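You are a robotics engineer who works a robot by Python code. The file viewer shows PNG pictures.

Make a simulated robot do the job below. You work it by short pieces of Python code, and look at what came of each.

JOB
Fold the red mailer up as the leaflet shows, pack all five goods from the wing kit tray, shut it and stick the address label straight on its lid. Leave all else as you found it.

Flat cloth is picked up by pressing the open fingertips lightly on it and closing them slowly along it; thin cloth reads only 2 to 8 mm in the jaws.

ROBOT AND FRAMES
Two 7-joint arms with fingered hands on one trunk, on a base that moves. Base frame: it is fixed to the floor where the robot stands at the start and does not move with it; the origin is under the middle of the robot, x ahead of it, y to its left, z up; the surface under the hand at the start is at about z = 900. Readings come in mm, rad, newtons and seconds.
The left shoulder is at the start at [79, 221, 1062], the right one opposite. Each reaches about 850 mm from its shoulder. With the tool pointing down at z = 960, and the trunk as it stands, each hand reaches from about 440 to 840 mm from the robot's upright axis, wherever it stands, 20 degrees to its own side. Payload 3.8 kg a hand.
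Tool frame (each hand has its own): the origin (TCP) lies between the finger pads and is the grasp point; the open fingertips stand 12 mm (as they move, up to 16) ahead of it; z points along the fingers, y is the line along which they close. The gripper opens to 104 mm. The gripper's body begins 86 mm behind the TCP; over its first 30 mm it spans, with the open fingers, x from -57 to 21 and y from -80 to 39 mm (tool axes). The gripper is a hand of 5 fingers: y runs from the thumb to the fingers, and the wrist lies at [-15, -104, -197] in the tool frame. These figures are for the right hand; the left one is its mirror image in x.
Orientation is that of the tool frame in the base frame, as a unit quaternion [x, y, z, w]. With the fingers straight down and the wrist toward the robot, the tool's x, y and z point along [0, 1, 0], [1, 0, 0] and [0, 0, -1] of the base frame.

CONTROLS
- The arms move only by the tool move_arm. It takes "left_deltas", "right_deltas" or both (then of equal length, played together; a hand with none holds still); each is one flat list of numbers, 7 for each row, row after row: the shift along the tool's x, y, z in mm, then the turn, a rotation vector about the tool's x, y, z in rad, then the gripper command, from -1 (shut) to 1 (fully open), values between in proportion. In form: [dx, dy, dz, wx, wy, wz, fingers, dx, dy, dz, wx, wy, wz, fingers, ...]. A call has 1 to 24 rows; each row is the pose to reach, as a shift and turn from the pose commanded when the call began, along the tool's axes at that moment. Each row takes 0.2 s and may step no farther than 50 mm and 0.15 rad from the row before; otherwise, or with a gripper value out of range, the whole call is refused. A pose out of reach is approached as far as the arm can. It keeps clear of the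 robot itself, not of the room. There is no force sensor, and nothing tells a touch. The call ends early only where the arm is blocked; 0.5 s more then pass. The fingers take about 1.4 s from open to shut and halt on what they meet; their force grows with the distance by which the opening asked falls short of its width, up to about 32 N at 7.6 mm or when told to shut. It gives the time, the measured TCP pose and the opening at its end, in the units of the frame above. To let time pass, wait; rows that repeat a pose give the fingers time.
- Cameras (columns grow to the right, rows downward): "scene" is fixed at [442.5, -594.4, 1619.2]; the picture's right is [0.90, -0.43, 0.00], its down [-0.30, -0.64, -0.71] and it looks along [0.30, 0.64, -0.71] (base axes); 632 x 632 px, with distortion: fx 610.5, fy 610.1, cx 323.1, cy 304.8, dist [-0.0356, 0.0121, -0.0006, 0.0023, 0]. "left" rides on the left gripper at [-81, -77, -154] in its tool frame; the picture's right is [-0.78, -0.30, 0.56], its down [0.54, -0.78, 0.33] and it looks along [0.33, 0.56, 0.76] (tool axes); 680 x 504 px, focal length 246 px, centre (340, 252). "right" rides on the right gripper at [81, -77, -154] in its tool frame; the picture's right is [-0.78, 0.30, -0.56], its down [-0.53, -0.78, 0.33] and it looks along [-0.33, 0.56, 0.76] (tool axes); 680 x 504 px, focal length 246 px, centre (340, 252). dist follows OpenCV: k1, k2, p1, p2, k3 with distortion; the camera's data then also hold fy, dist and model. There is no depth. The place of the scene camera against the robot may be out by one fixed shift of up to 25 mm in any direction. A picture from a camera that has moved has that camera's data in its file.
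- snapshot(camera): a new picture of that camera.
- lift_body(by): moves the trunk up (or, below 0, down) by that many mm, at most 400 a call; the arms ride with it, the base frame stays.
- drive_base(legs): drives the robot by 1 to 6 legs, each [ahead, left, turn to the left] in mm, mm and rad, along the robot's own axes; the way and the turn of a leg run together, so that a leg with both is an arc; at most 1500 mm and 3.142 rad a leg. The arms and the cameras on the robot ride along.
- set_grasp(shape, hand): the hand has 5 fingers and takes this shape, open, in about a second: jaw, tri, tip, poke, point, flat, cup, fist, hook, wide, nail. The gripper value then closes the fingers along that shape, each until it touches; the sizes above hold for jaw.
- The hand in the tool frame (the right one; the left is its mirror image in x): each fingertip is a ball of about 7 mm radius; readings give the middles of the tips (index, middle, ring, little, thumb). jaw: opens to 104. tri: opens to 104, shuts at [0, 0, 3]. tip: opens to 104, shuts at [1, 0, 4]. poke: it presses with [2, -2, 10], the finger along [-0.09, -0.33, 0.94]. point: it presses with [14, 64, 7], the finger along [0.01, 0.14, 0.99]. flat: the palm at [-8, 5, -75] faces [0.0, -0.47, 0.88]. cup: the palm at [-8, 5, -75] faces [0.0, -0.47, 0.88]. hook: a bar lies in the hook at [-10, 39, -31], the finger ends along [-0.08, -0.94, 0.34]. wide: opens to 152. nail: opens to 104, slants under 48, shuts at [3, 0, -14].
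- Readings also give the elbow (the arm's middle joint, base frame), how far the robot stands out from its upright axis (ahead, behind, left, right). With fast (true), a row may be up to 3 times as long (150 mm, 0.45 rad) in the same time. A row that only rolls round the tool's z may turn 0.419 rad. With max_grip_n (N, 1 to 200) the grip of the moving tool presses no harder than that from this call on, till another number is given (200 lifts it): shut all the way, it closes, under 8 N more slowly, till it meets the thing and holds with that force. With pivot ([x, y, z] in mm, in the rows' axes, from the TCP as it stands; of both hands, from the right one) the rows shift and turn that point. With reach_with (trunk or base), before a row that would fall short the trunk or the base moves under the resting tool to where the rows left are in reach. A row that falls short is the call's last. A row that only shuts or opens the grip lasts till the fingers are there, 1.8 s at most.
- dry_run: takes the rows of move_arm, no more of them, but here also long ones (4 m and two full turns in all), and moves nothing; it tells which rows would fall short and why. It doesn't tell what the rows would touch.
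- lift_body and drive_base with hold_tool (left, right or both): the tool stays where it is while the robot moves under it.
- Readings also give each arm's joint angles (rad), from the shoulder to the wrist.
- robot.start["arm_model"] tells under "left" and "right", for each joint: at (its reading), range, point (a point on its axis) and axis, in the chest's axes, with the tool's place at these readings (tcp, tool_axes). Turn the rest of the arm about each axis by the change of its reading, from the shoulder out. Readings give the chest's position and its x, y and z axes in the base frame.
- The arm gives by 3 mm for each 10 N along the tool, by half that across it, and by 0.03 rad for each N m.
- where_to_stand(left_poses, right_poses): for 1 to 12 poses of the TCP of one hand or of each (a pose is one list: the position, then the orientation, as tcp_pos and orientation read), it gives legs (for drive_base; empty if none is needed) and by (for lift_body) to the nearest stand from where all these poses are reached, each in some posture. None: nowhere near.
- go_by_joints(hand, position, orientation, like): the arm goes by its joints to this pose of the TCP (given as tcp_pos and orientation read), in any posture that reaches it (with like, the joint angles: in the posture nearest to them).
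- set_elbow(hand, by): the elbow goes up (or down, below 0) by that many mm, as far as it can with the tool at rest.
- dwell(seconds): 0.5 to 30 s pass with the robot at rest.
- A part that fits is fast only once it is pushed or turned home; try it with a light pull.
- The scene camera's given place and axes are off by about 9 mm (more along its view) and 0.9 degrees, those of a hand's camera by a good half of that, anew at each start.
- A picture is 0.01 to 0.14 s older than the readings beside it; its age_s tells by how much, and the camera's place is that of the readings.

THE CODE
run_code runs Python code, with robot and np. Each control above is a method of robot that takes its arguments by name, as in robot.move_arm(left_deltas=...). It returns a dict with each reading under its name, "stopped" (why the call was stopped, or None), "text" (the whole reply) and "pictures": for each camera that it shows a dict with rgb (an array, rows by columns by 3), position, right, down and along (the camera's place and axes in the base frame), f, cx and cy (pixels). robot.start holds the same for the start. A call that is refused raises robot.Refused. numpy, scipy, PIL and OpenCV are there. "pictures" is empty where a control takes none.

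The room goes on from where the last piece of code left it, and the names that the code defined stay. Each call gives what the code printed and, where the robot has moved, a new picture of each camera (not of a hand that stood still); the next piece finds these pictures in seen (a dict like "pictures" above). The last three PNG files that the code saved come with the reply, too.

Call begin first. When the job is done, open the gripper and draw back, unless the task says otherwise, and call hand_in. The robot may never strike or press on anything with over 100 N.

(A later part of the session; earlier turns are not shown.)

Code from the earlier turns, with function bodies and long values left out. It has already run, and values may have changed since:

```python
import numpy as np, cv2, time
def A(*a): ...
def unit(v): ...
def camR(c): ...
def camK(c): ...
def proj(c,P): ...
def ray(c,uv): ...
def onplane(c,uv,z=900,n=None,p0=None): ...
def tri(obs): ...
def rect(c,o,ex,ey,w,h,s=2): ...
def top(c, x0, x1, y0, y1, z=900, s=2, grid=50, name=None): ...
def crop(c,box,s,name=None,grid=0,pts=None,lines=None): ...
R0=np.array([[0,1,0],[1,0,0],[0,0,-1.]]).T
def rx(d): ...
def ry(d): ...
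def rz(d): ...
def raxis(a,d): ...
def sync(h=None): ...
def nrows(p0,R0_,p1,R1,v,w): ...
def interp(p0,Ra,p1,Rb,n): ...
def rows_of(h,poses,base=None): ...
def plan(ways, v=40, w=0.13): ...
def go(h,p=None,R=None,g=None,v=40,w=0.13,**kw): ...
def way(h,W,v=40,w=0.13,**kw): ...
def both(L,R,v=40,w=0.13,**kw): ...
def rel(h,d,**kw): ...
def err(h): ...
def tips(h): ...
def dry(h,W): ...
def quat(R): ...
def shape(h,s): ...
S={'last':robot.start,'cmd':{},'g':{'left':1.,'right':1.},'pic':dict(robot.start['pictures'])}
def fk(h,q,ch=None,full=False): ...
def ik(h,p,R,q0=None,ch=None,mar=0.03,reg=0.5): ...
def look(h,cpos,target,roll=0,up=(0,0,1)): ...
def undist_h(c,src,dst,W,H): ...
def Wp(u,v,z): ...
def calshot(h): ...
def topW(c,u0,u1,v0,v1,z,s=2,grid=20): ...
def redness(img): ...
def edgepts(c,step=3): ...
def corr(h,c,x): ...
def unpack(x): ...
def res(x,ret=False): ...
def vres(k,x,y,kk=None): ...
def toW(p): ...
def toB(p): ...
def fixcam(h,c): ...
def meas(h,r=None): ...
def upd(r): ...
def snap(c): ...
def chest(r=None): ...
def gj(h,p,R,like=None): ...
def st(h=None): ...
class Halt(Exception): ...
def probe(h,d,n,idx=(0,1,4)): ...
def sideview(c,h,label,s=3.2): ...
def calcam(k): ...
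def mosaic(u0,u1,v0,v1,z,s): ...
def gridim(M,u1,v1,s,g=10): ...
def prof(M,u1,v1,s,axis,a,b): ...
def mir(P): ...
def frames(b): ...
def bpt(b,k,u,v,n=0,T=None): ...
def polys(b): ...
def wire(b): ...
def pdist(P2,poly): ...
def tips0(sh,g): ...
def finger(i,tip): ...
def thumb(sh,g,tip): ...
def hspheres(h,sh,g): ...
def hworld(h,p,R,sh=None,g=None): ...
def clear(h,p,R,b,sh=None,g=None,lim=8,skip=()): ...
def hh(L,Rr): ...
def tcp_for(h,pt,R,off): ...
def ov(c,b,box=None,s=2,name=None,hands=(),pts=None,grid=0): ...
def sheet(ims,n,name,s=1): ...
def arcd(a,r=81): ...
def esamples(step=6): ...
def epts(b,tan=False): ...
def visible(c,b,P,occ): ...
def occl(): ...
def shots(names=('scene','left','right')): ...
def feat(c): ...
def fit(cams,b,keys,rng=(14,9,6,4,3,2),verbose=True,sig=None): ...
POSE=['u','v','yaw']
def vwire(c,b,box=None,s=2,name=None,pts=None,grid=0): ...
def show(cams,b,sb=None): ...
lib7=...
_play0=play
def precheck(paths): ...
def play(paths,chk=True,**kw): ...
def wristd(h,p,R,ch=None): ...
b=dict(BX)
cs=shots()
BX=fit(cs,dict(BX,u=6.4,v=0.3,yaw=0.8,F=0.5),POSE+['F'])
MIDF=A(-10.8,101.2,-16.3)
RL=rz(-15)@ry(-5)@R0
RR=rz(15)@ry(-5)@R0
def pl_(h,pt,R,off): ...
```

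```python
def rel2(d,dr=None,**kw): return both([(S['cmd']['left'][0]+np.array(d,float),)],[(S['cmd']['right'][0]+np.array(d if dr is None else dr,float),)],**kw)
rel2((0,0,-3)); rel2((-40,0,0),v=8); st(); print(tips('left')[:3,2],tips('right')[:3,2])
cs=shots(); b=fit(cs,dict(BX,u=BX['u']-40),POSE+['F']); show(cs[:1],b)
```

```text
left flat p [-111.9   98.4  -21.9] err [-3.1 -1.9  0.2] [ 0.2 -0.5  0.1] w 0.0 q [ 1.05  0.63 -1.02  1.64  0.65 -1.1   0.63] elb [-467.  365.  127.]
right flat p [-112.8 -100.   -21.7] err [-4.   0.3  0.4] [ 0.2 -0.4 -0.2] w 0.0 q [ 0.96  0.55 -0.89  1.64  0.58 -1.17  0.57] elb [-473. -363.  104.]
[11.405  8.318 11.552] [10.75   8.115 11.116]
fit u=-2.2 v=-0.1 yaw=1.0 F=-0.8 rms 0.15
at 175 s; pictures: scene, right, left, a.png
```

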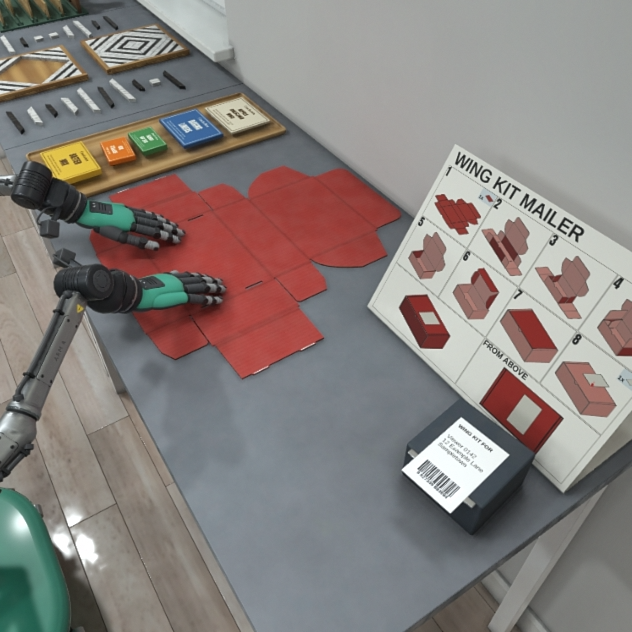

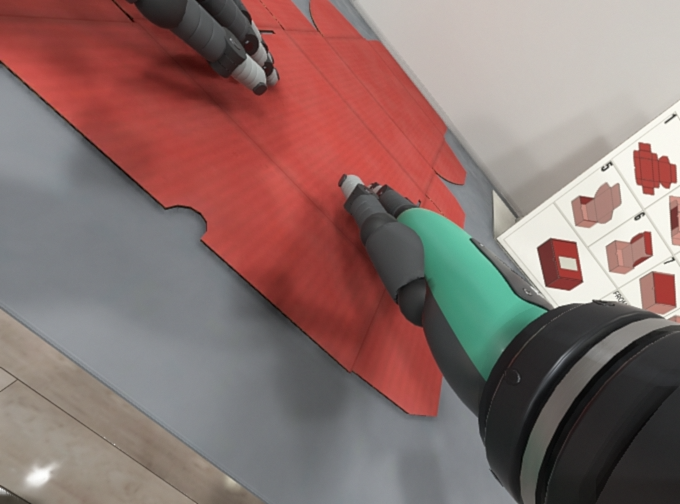

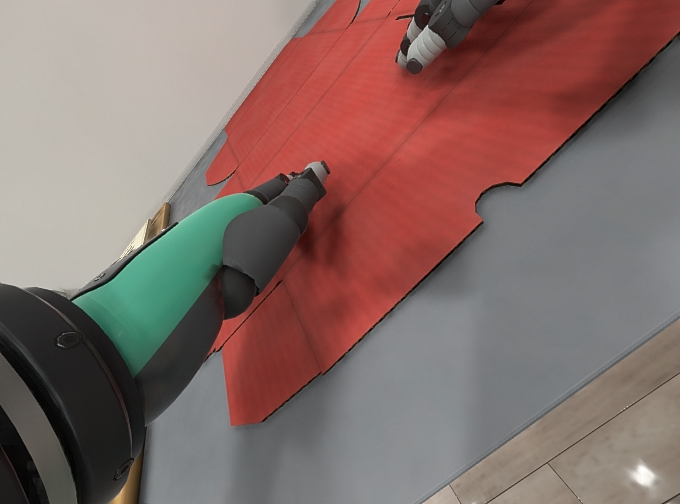

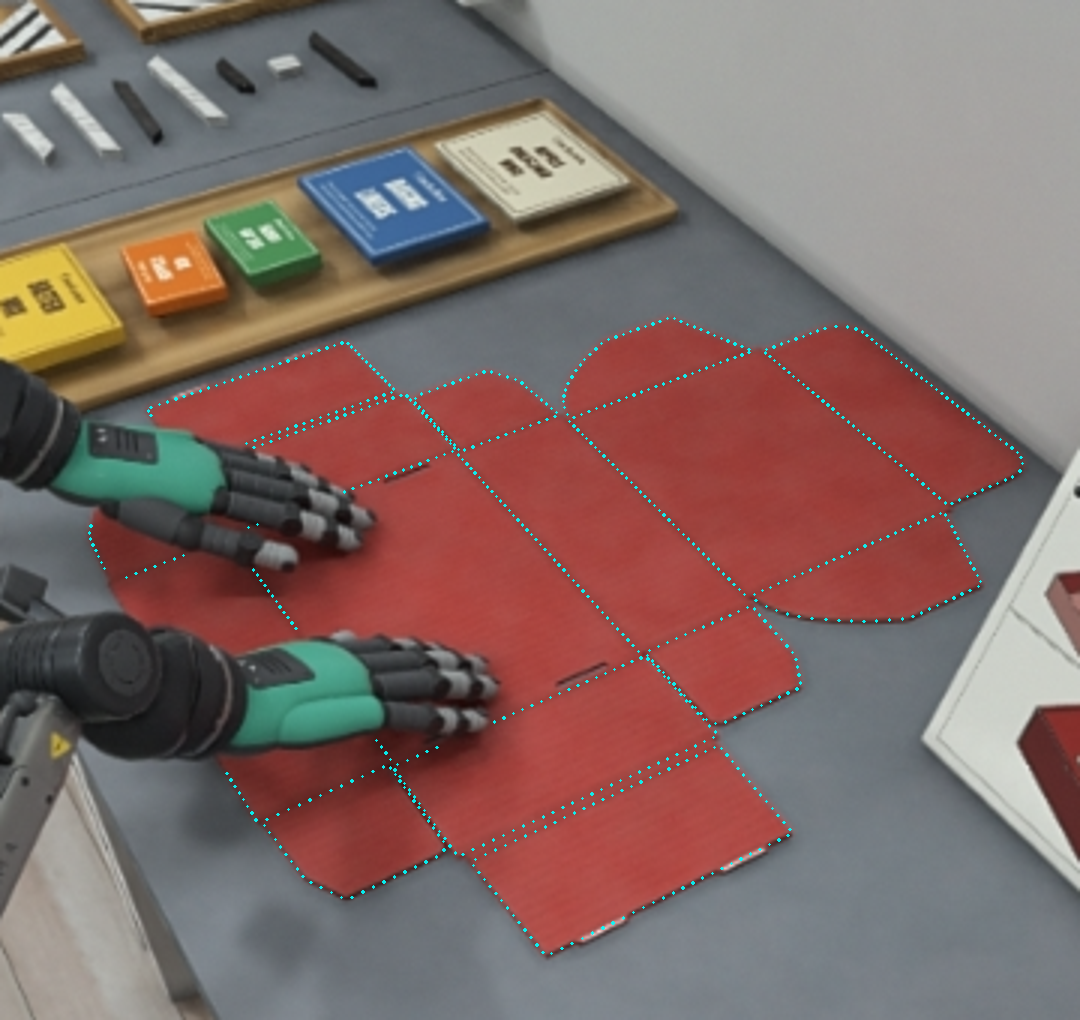

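```python
BX=b
rel2((0,0,-5)); st(); rel2((-25,0,0),v=4); st(); print(tips('left')[:3,2],tips('right')[:3,2])
cs=shots(); b=fit(cs,dict(BX,u=BX['u']-12),POSE+['F'],rng=(25,14,9,6,4,3,2))
```

```text
left flat p [-110.3   97.4  -24. ] err [-1.5 -2.9  3.1] [-0.  -1.   0.2] w 0.0 q [ 1.04  0.63 -1.02  1.64  0.64 -1.09  0.63] elb [-471.  367.  125.]
right flat p [-111.8 -100.1  -24.9] err [-3.   0.2  2.2] [ 0.3 -1.  -0.1] w 0.0 q [ 0.95  0.55 -0.89  1.64  0.56 -1.16  0.58] elb [-473. -358.  102.]
left flat p [-135.4   97.9  -24.1] err [-1.6 -2.4  3. ] [-0.1 -1.3 -0.1] w 0.0 q [ 1.    0.68 -1.01  1.75  0.61 -1.12  0.68] elb [-481.  377.  123.]
right flat p [-136.   -99.5  -24. ] err [-2.2  0.8  3.1] [ 0.4 -1.3 -0.1] w 0.0 q [ 0.91  0.6  -0.88  1.75  0.54 -1.18  0.63] elb [-484. -373.   99.]
[10.565  6.135 10.673] [ 9.879  7.398 10.343]
fit u=-7.7 v=0.1 yaw=0.9 F=0.5 rms 0.16
at 177 s; pictures: scene, right, left
```

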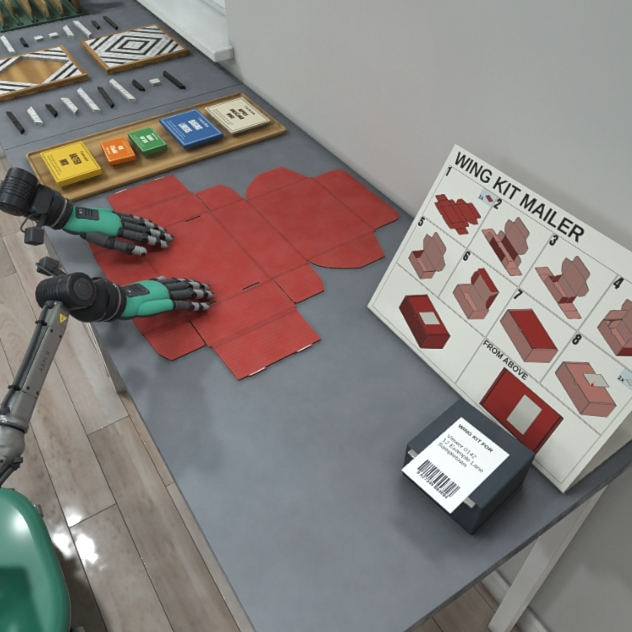

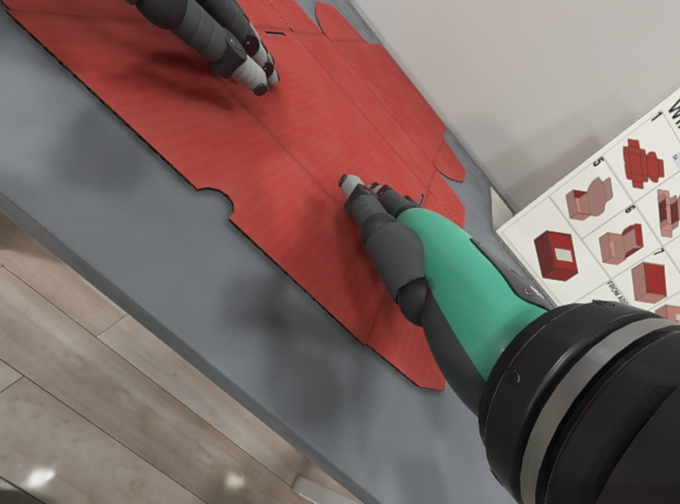

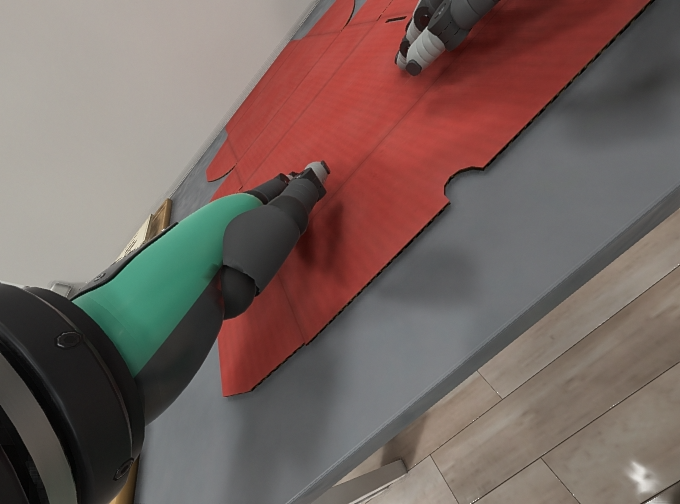

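```python
BX=b
rel2((0,0,60)); both([((-90,230,90),R0)],[((-90,-230,90),R0)])
shape('left','nail'); shape('right','nail')
r=upd(robot.drive_base(legs=[[100,0,0]])); sync(); print(chest()[0])
Rh=ry(5)@R0; IX=A(2.6,25.5,-14.3)
eL=bpt(BX,'IL',77.5,248); eR=bpt(BX,'IR',77.5,-248); print(eL,eR)
both([(tcp_for('left',eL+A(16,0,40),Rh,IX),Rh,-0.3)],[(tcp_for('right',eR+A(16,0,40),Rh,IX),Rh,-0.3)])
rel2((0,0,-28),v=14); st(); print(tips('left')[[0,4]],tips('right')[[0,4]])
for i in range(6):
    rel2((0,0,-1.5)); print(err('left')[0],err('right')[0],tips('left')[[0,4],2],tips('right')[[0,4],2])
```

```text
[-614.975   -7.64   268.5  ]
[ 66.081 249.226   2.5  ] [  73.463 -246.719    2.5  ]
left nail p [ 56.3 254.1   3. ] err [0.9 2.3 0.5] [-0.  -0.1 -0.3] w 35.9 q [ 1.22  0.61 -0.88  1.16  0.85 -1.23  0.38] elb [-344.  362.  166.]
right nail p [  63.5 -251.3    3.1] err [ 0.7 -2.   0.6] [-0.  -0.1 -0.1] w 35.6 q [ 1.18  0.51 -0.77  1.12  0.73 -1.27  0.35] elb [-338. -354.  154.]
[[ 82.484 251.561  13.813]
 [ 32.158 254.12   20.213]] [[  90.529 -248.745   15.345]
 [  39.174 -249.227   20.428]]
[0.3 0.9 1.7] [ 0.8 -1.   1.3] [13.513 19.913] [14.545 19.628]
[1.  1.4 2.3] [ 1.2 -0.6  1.7] [12.613 19.013] [13.445 18.528]
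[ 0.7 -0.2  0.6] [ 0.9 -0.2  1.3] [ 9.413 15.813] [11.545 16.628]
[-0.1  0.2  1.5] [-0.1 -0.8  1.6] [ 8.813 15.213] [10.345 15.428]
[0.2 0.  2.4] [ 1.  -0.5  1.2] [ 8.213 14.613] [ 8.445 13.528]
[ 1.  -0.3  1.9] [ 0.6 -3.2  2.6] [ 6.46  12.613] [ 8.378 13.393]
at 191 s; pictures: scene, right, left
```

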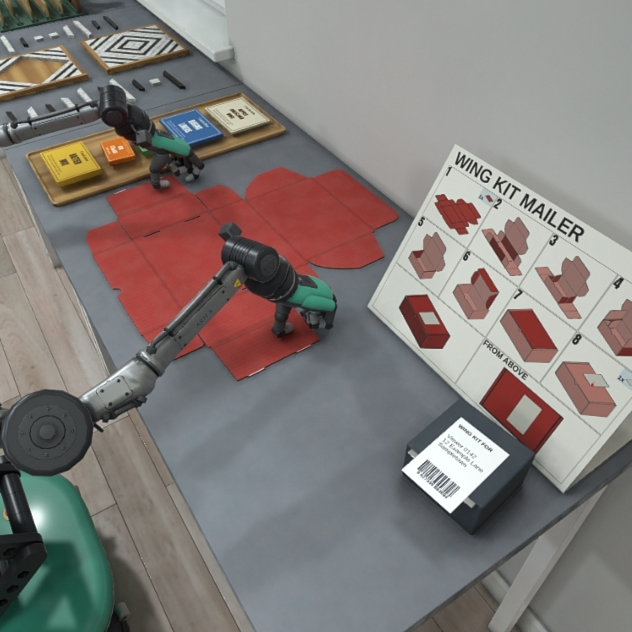

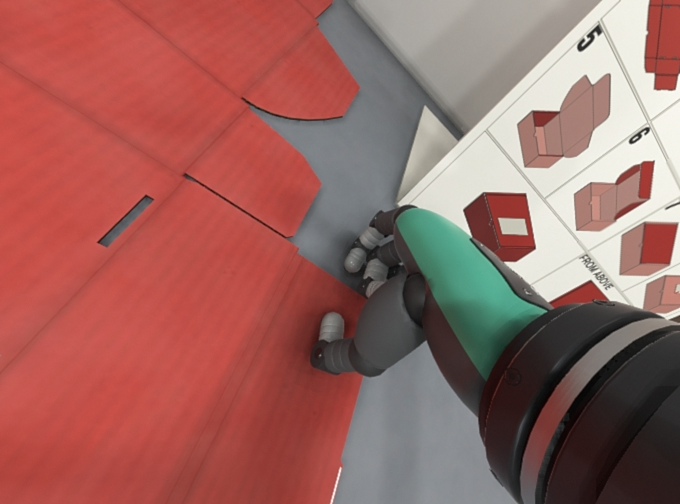

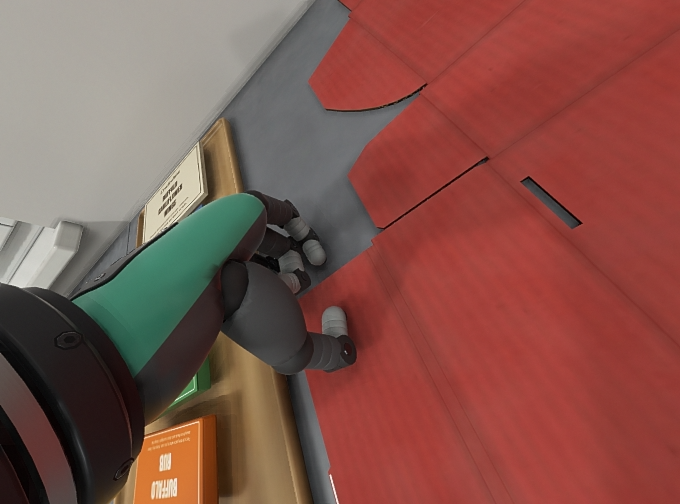

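```python
rel2((0,0,-1.5),(0,0,-2.5)); print(err('left')[0],err('right')[0],tips('left')[[0,4],2],tips('right')[[0,4],2])
rel2((-14,0,0),v=2); rel2((-26,0,0),v=5); st()
cs=shots(); b=fit(cs,dict(BX,u=BX['u']-28),POSE+['SL','SR'],rng=(25,14,9,6,4,3,2))
print(tips('left')[0]-bpt(b,'IL',77.5,248),tips('right')[0]-bpt(b,'IR',77.5,-248))
sheet([crop(cs[1],(230,190,380,340),4),crop(cs[2],(290,190,440,340),4)],2,'a.png')
```

```text
[0.2 0.7 2.5] [ 0.5 -1.9  3.7] [ 6.946 11.611] [ 8.008 11.922]
left nail p [ 16.8 253.   -4.9] err [1.4 1.1 3.1] [-0.1 -0.7  0. ] w 36.3 q [ 1.11  0.73 -0.86  1.4   0.84 -1.25  0.48] elb [-376.  390.  149.]
right nail p [  24.6 -251.6   -3.7] err [ 1.8 -2.3  5.3] [ 0.  -0.7 -0.1] w 35.5 q [ 1.05  0.63 -0.74  1.37  0.73 -1.31  0.45] elb [-365. -384.  134.]
fit u=-35.5 v=-1.7 yaw=1.3 SL=0.5 SR=0.4 rms 0.17
[6.352 3.122 3.401] [ 2.344 -2.257  4.108]
at 195 s; pictures: scene, right, left, a.png
```

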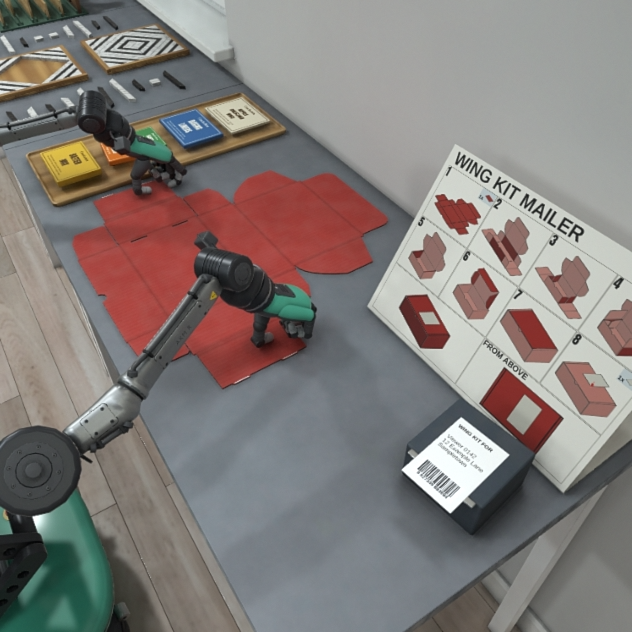

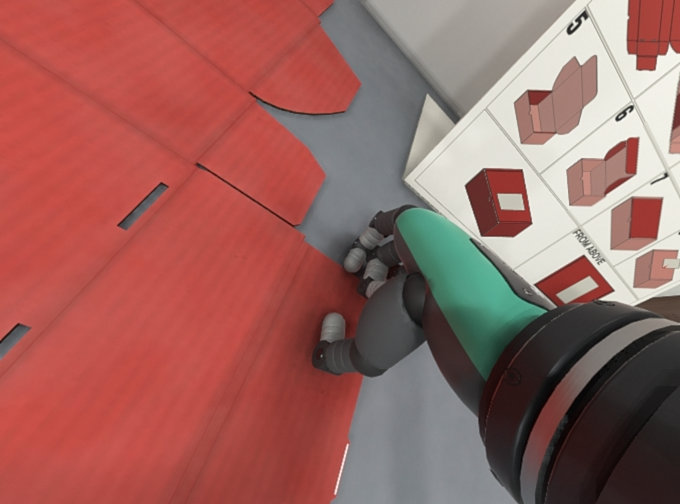

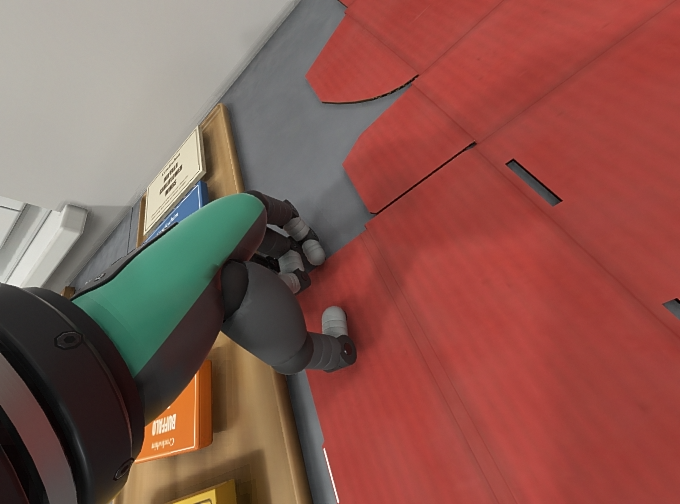

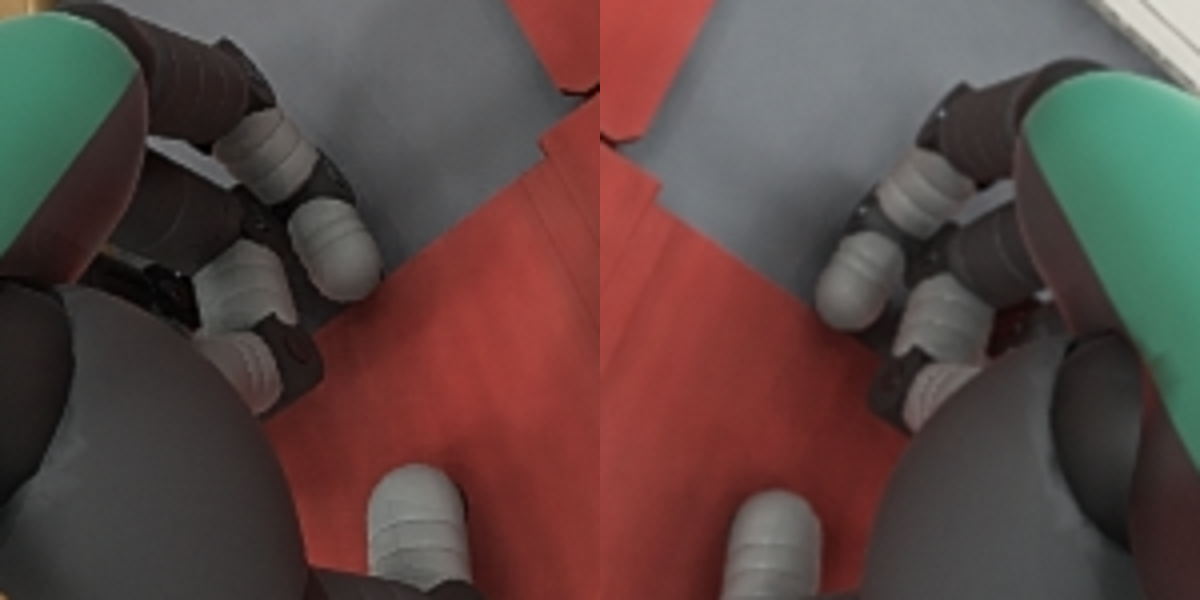

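```python
BX=b
rel2((-60,0,0),(-68,0,0),v=8); 
cs=shots(); BX=fit(cs,dict(BX,u=BX['u']-64,yaw=0.3),POSE,rng=(25,14,9,6,4,3,2)); st()
d=-172-BX['u']; dy=np.radians(BX['yaw'])*248
rel2((d+dy,0,0),(d-dy,0,0),v=8)
cs=shots(); BX=fit(cs,dict(BX,u=-172,yaw=0),POSE,rng=(25,14,9,6,4,3,2)); st()
rel2((-1,0,14),v=2)
cs=shots(); b=fit(cs,BX,POSE+['SL','SR','IL','IR','F']); show(cs[:1],b,(20,100,420,480))
```

```text
fit u=-100.6 v=-0.3 yaw=0.3 rms 0.17
left nail p [-44.1 253.1  -5.3] err [0.5 1.3 2.7] [-0.1 -0.6 -0.2] w 36.3 q [ 1.    0.92 -0.85  1.71  0.86 -1.28  0.63] elb [-416.  433.  154.]
right nail p [ -43.  -251.5   -3.9] err [ 2.2 -2.2  5.1] [-0.1 -0.6 -0.1] w 36.7 q [ 0.9   0.81 -0.71  1.72  0.76 -1.37  0.6 ] elb [-409. -429.  126.]
fit u=-170.6 v=-0.4 yaw=-0.1 rms 0.18
left nail p [-114.   252.9   -5.1] err [0.9 1.  2.9] [-0.1 -0.6 -0.2] w 36.2 q [ 0.86  1.12 -0.81  2.01  0.87 -1.27  0.77] elb [-464.  467.  169.]
right nail p [-115.5 -251.6   -5.7] err [ 2.1 -2.3  3.3] [-0.1 -0.7 -0. ] w 36.7 q [ 0.73  1.   -0.65  2.02  0.78 -1.38  0.74] elb [-460. -465.  138.]
fit u=-172.4 v=0.3 yaw=-0.3 SL=2.1 SR=0.7 IL=-4.5(?2) IR=-1.4(?2) F=0.0(?1) rms 0.18
at 202 s; pictures: scene, right, left, a.png
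```

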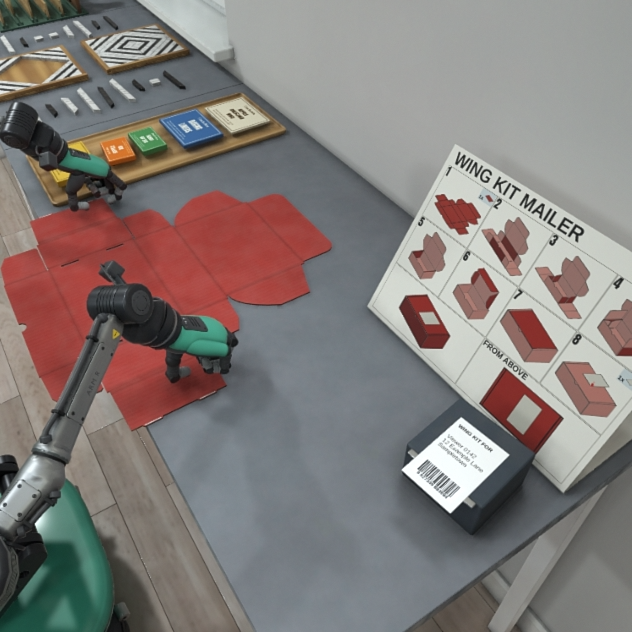

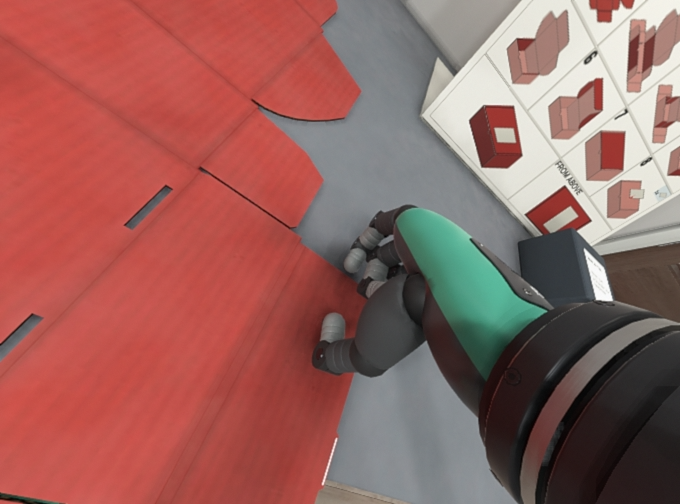

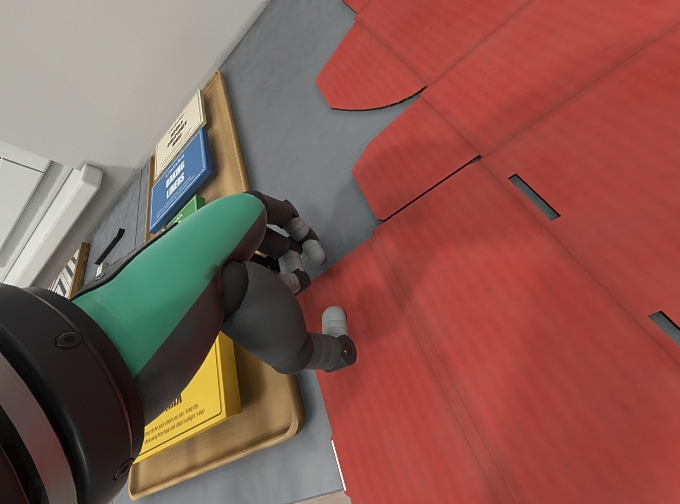

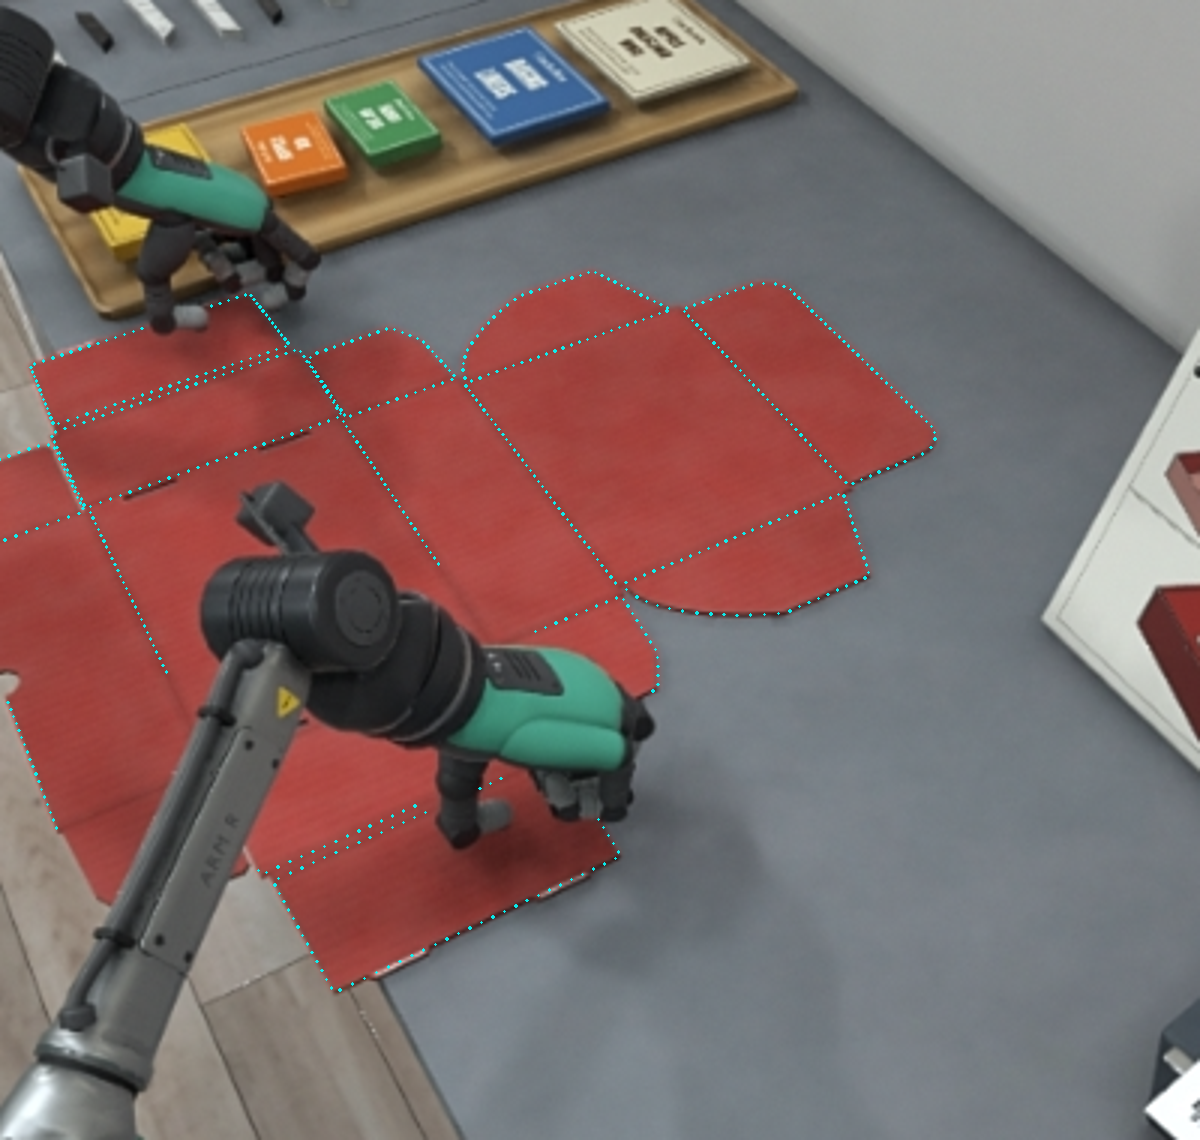

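```python
BX=dict(u=b['u'],v=b['v'],yaw=b['yaw'])
rel2((0,0,90)); both([((-60,200,130),ry(-10)@R0)],[((-60,-200,130),ry(-10)@R0)])
r=upd(robot.drive_base(legs=[[-160,0,0]])); sync(); print(chest()[0])
shape('left','jaw'); shape('right','flat')
RL=rz(-55)@R0; pL=A(-145,50,9)
print(wristd('left',pL,RL), clear('left',pL,RL,dict(BX,F=125),'jaw',0.6,lim=30))
go('left',pL+A(0,0,50),RL,g=0.6); go('left',pL+A(0,0,10)); go('left',pL,v=4)
def Fpose(a,rad=55,v=-45):
    R=rz(10)@ry(np.interp(a,[0,60,130],[-47,-40,-10]))@R0
    return tcp_for('right',bpt(dict(BX,F=a),'F',-81.2-rad,v,-8.3),R,MIDF),R
for a in [0,20,45,70,90,110,130]:
    p,R=Fpose(a); print(a,p,wristd('right',p,R),clear('right',p,R,dict(BX,F=a),lim=10),hh((pL,RL),(p,R)))
p,R=Fpose(0)
dry('right',[(p+A(-50,-60,120),R),(p+A(-55,0,-12),R),(p+A(0,0,-12),R)]+[Fpose(a) for a in range(0,131,10)]);
```

```text
[-775.166   -7.31   267.9  ]
552 {'base': ('idx3', -5.5), 'F': ('th1', 23.3), 'B': ('rng3', -0.8), 'SL': ('th3', 27.3), 'table': ('idx3', -3.7)}
0 [-366.944  -43.177  -90.93 ] 362 {'F': ('mid2', -6.0)} (172.8, 'th3', 'idx3')
20 [-369.833  -43.773  -69.223] 337 {'F': ('mid2', -0.1)} (159.5, 'cam', 'idx3')
45 [-364.14   -44.546  -44.026] 315 {'F': ('mid3', 0.3)} (138.5, 'cam', 'idx3')
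70 [-353.875  -46.04   -20.965] 296 {'F': ('mid3', 0.3)} (119.0, 'cam', 'idx2')
90 [-345.379  -47.875   -3.173] 289 {'F': ('mid3', 0.3)} (106.4, 'cam', 'idx2')
110 [-334.064  -49.395    9.34 ] 299 {'F': ('mid3', 0.3)} (97.1, 'cam', 'idx1')
130 [-322.082  -50.555   16.342] 324 {'F': ('mid3', 0.3)} (90.2, 'cam', 'th3')
right hand would fall short: row 1, 2 (row 1: joint 4 at its end (1 is at the shoulder); short by 131.0 mm and 0.349 rad; another posture of the arm reaches the last pose; with reach_with the robot looks for a place from which the rows are in reach)
right fingertips at the last pose, as now bent (base frame): [[384.0, 226.0, 957.0], [401.0, 208.0, 953.0], [398.0, 185.0, 957.0], [383.0, 156.0, 965.0], [334.0, 241.0, 972.0]]
at 212 s; pictures: scene, right, left
```

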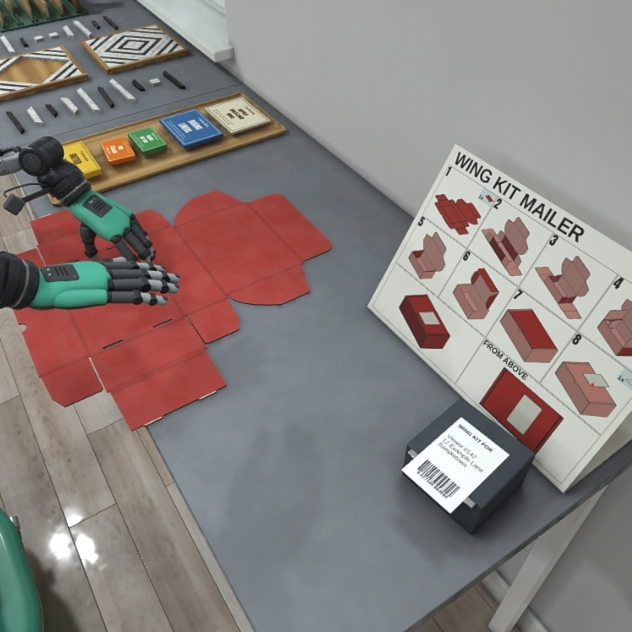

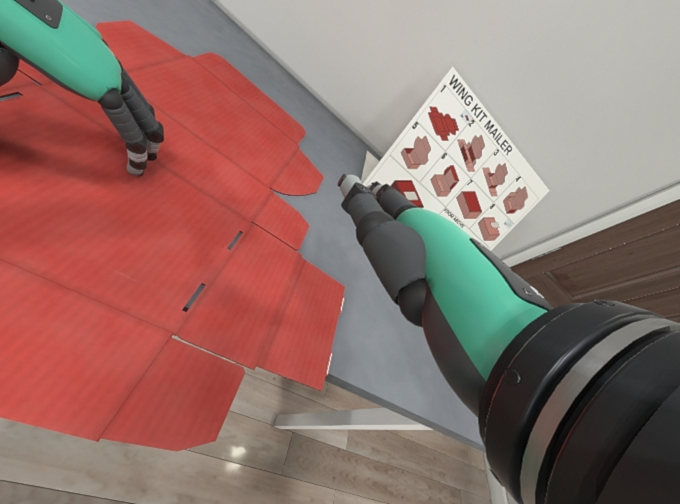

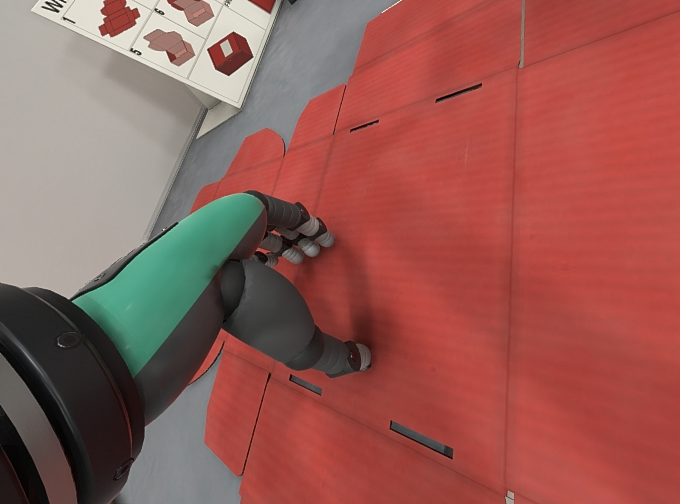

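```python
def Fpose(a,rad=55,v=-25):
    R=ry(np.interp(a,[0,60,130],[-47,-38,-10]))@R0
    return tcp_for('right',bpt(dict(BX,F=a),'F',-81.2-rad,v,-8.3),R,MIDF),R
def tp(h,pt,R,off,g=None): return (tcp_for(h,pt,R,off),R,g)
R=ry(-47)@R0
W=[tp('right',(-230,-120,80),ry(-25)@R0,MIDF),tp('right',(-290,-40,45),ry(-35)@R0,MIDF),tp('right',(-352,-25,22),R,MIDF),tp('right',(-352,-25,-22),R,MIDF),tp('right',(-309,-25,-22),R,MIDF)]
for p,R_,_ in W: print(wristd('right',p,R_),clear('right',p,R_,BX,lim=15),hh(S['cmd']['left'],(p,R_)))
way('right',W,v=30); st()
way('right',[Fpose(a) for a in range(0,46,5)],v=15); st()
cs=shots(); b=fit(cs,dict(BX,F=45),POSE+['F','eFL','eFR']); show(cs[:1],b,(0,100,400,480))
```

```text
287 {} (130.0, 'cam', 'th3')
316 {} (120.4, 'cam', 'idx2')
352 {} (162.7, 'cam', 'idx3')
387 {} (196.9, 'th3', 'idx3')
401 {'F': ('idx2', 9.0)} (159.7, 'th3', 'idx3')
left jaw p [-146.5   47.6   14.2] err [-1.5 -2.4  5.2] [-0.6 -0.5 -0.2] w 80.5 q [ 1.24  0.4  -0.94  1.18  1.25 -1.17 -0.4 ] elb [-478.  305.  154.]
right flat p [-367.6  -13.4 -108.6] err [-1.5  0.8 -1.5] [0.1 0.  0. ] w 0.0 q [ 0.48  0.51 -1.47  1.93 -1.07 -1.42  1.66] elb [-640. -345.   13.]
left jaw p [-145.6   46.3   20. ] err [-0.6 -3.7 11. ] [ 0.4 -0.   0.1] w 81.5 q [ 1.26  0.38 -0.95  1.16  1.25 -1.19 -0.39] elb [-472.  300.  160.]
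right flat p [-367.3  -15.2  -43.9] err [-2.1 -2.  -1.6] [ 0.   0.2 -0.3] w 0.0 q [ 0.54  0.53 -1.38  2.17 -0.83 -1.5   1.42] elb [-623. -353.   21.]
fit u=-168.1 v=-1.3 yaw=1.2 F=27.8 eFL=7.6 eFR=10.0(?1) rms 0.17
at 219 s; pictures: scene, right, left, a.png
```

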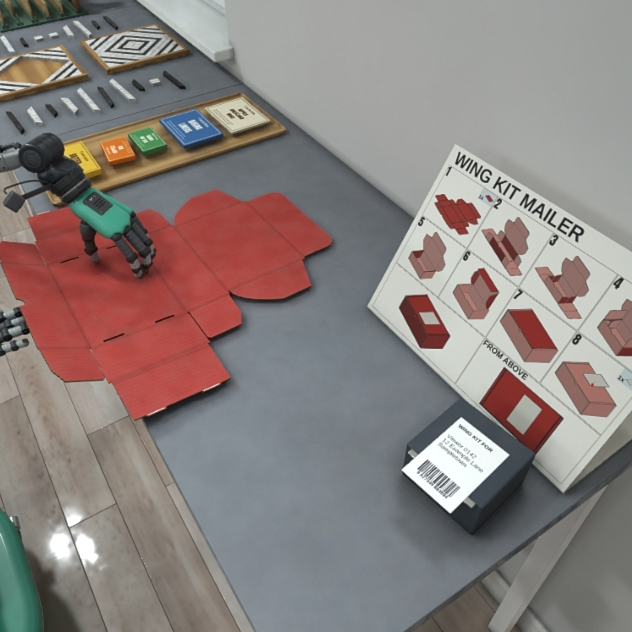

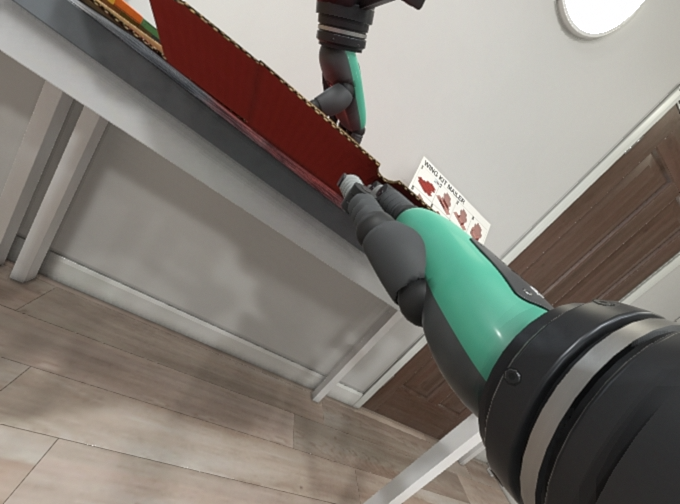

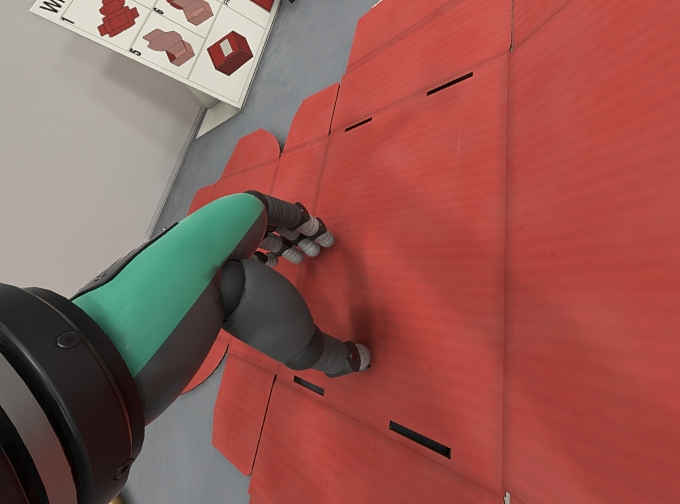

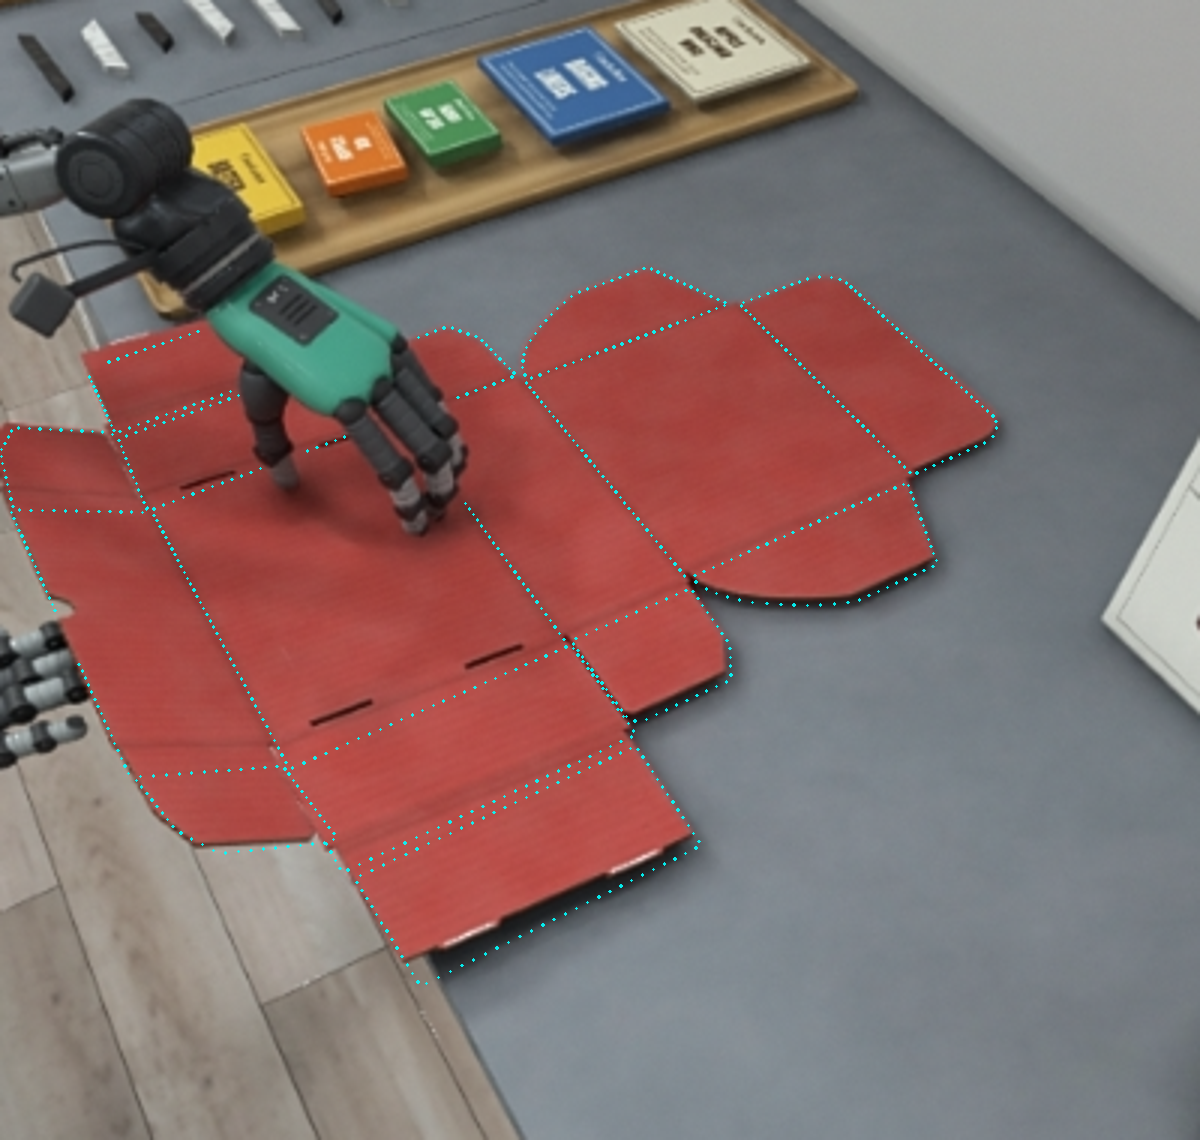

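```python
b2=fit(cs,dict(BX,F=28,z=7,pitch=5,B=4),POSE+['z','pitch','roll','F','B','lid','eFL','eFR','SL','SR']); show(cs,b2,(0,100,400,480)); print(S['last']['right_fingertips'],S['last']['left_fingertips'])
```

```text
fit u=-169.6 v=-1.0 yaw=0.7 z=8.1 pitch=3.2 roll=-1.4 F=27.3 B=3.5 lid=-0.3 eFL=-0.3 eFR=2.2 SL=2.2 SR=0.6 rms 0.16
[[11.8, 95.5, -24.9], [-11.4, 103.3, -15.7], [-32.1, 97.5, -23.8], [-54.8, 75.5, -36.2], [40.5, 55.4, -47.4]] [[-6.4, 47.9, 3.7], [11.5, 50.5, 4.1], [26.6, 50.0, -0.3], [43.5, 49.6, -15.0], [-0.4, -49.2, 3.3]]
at 219 s; pictures: a.png, b.png, c.png
```

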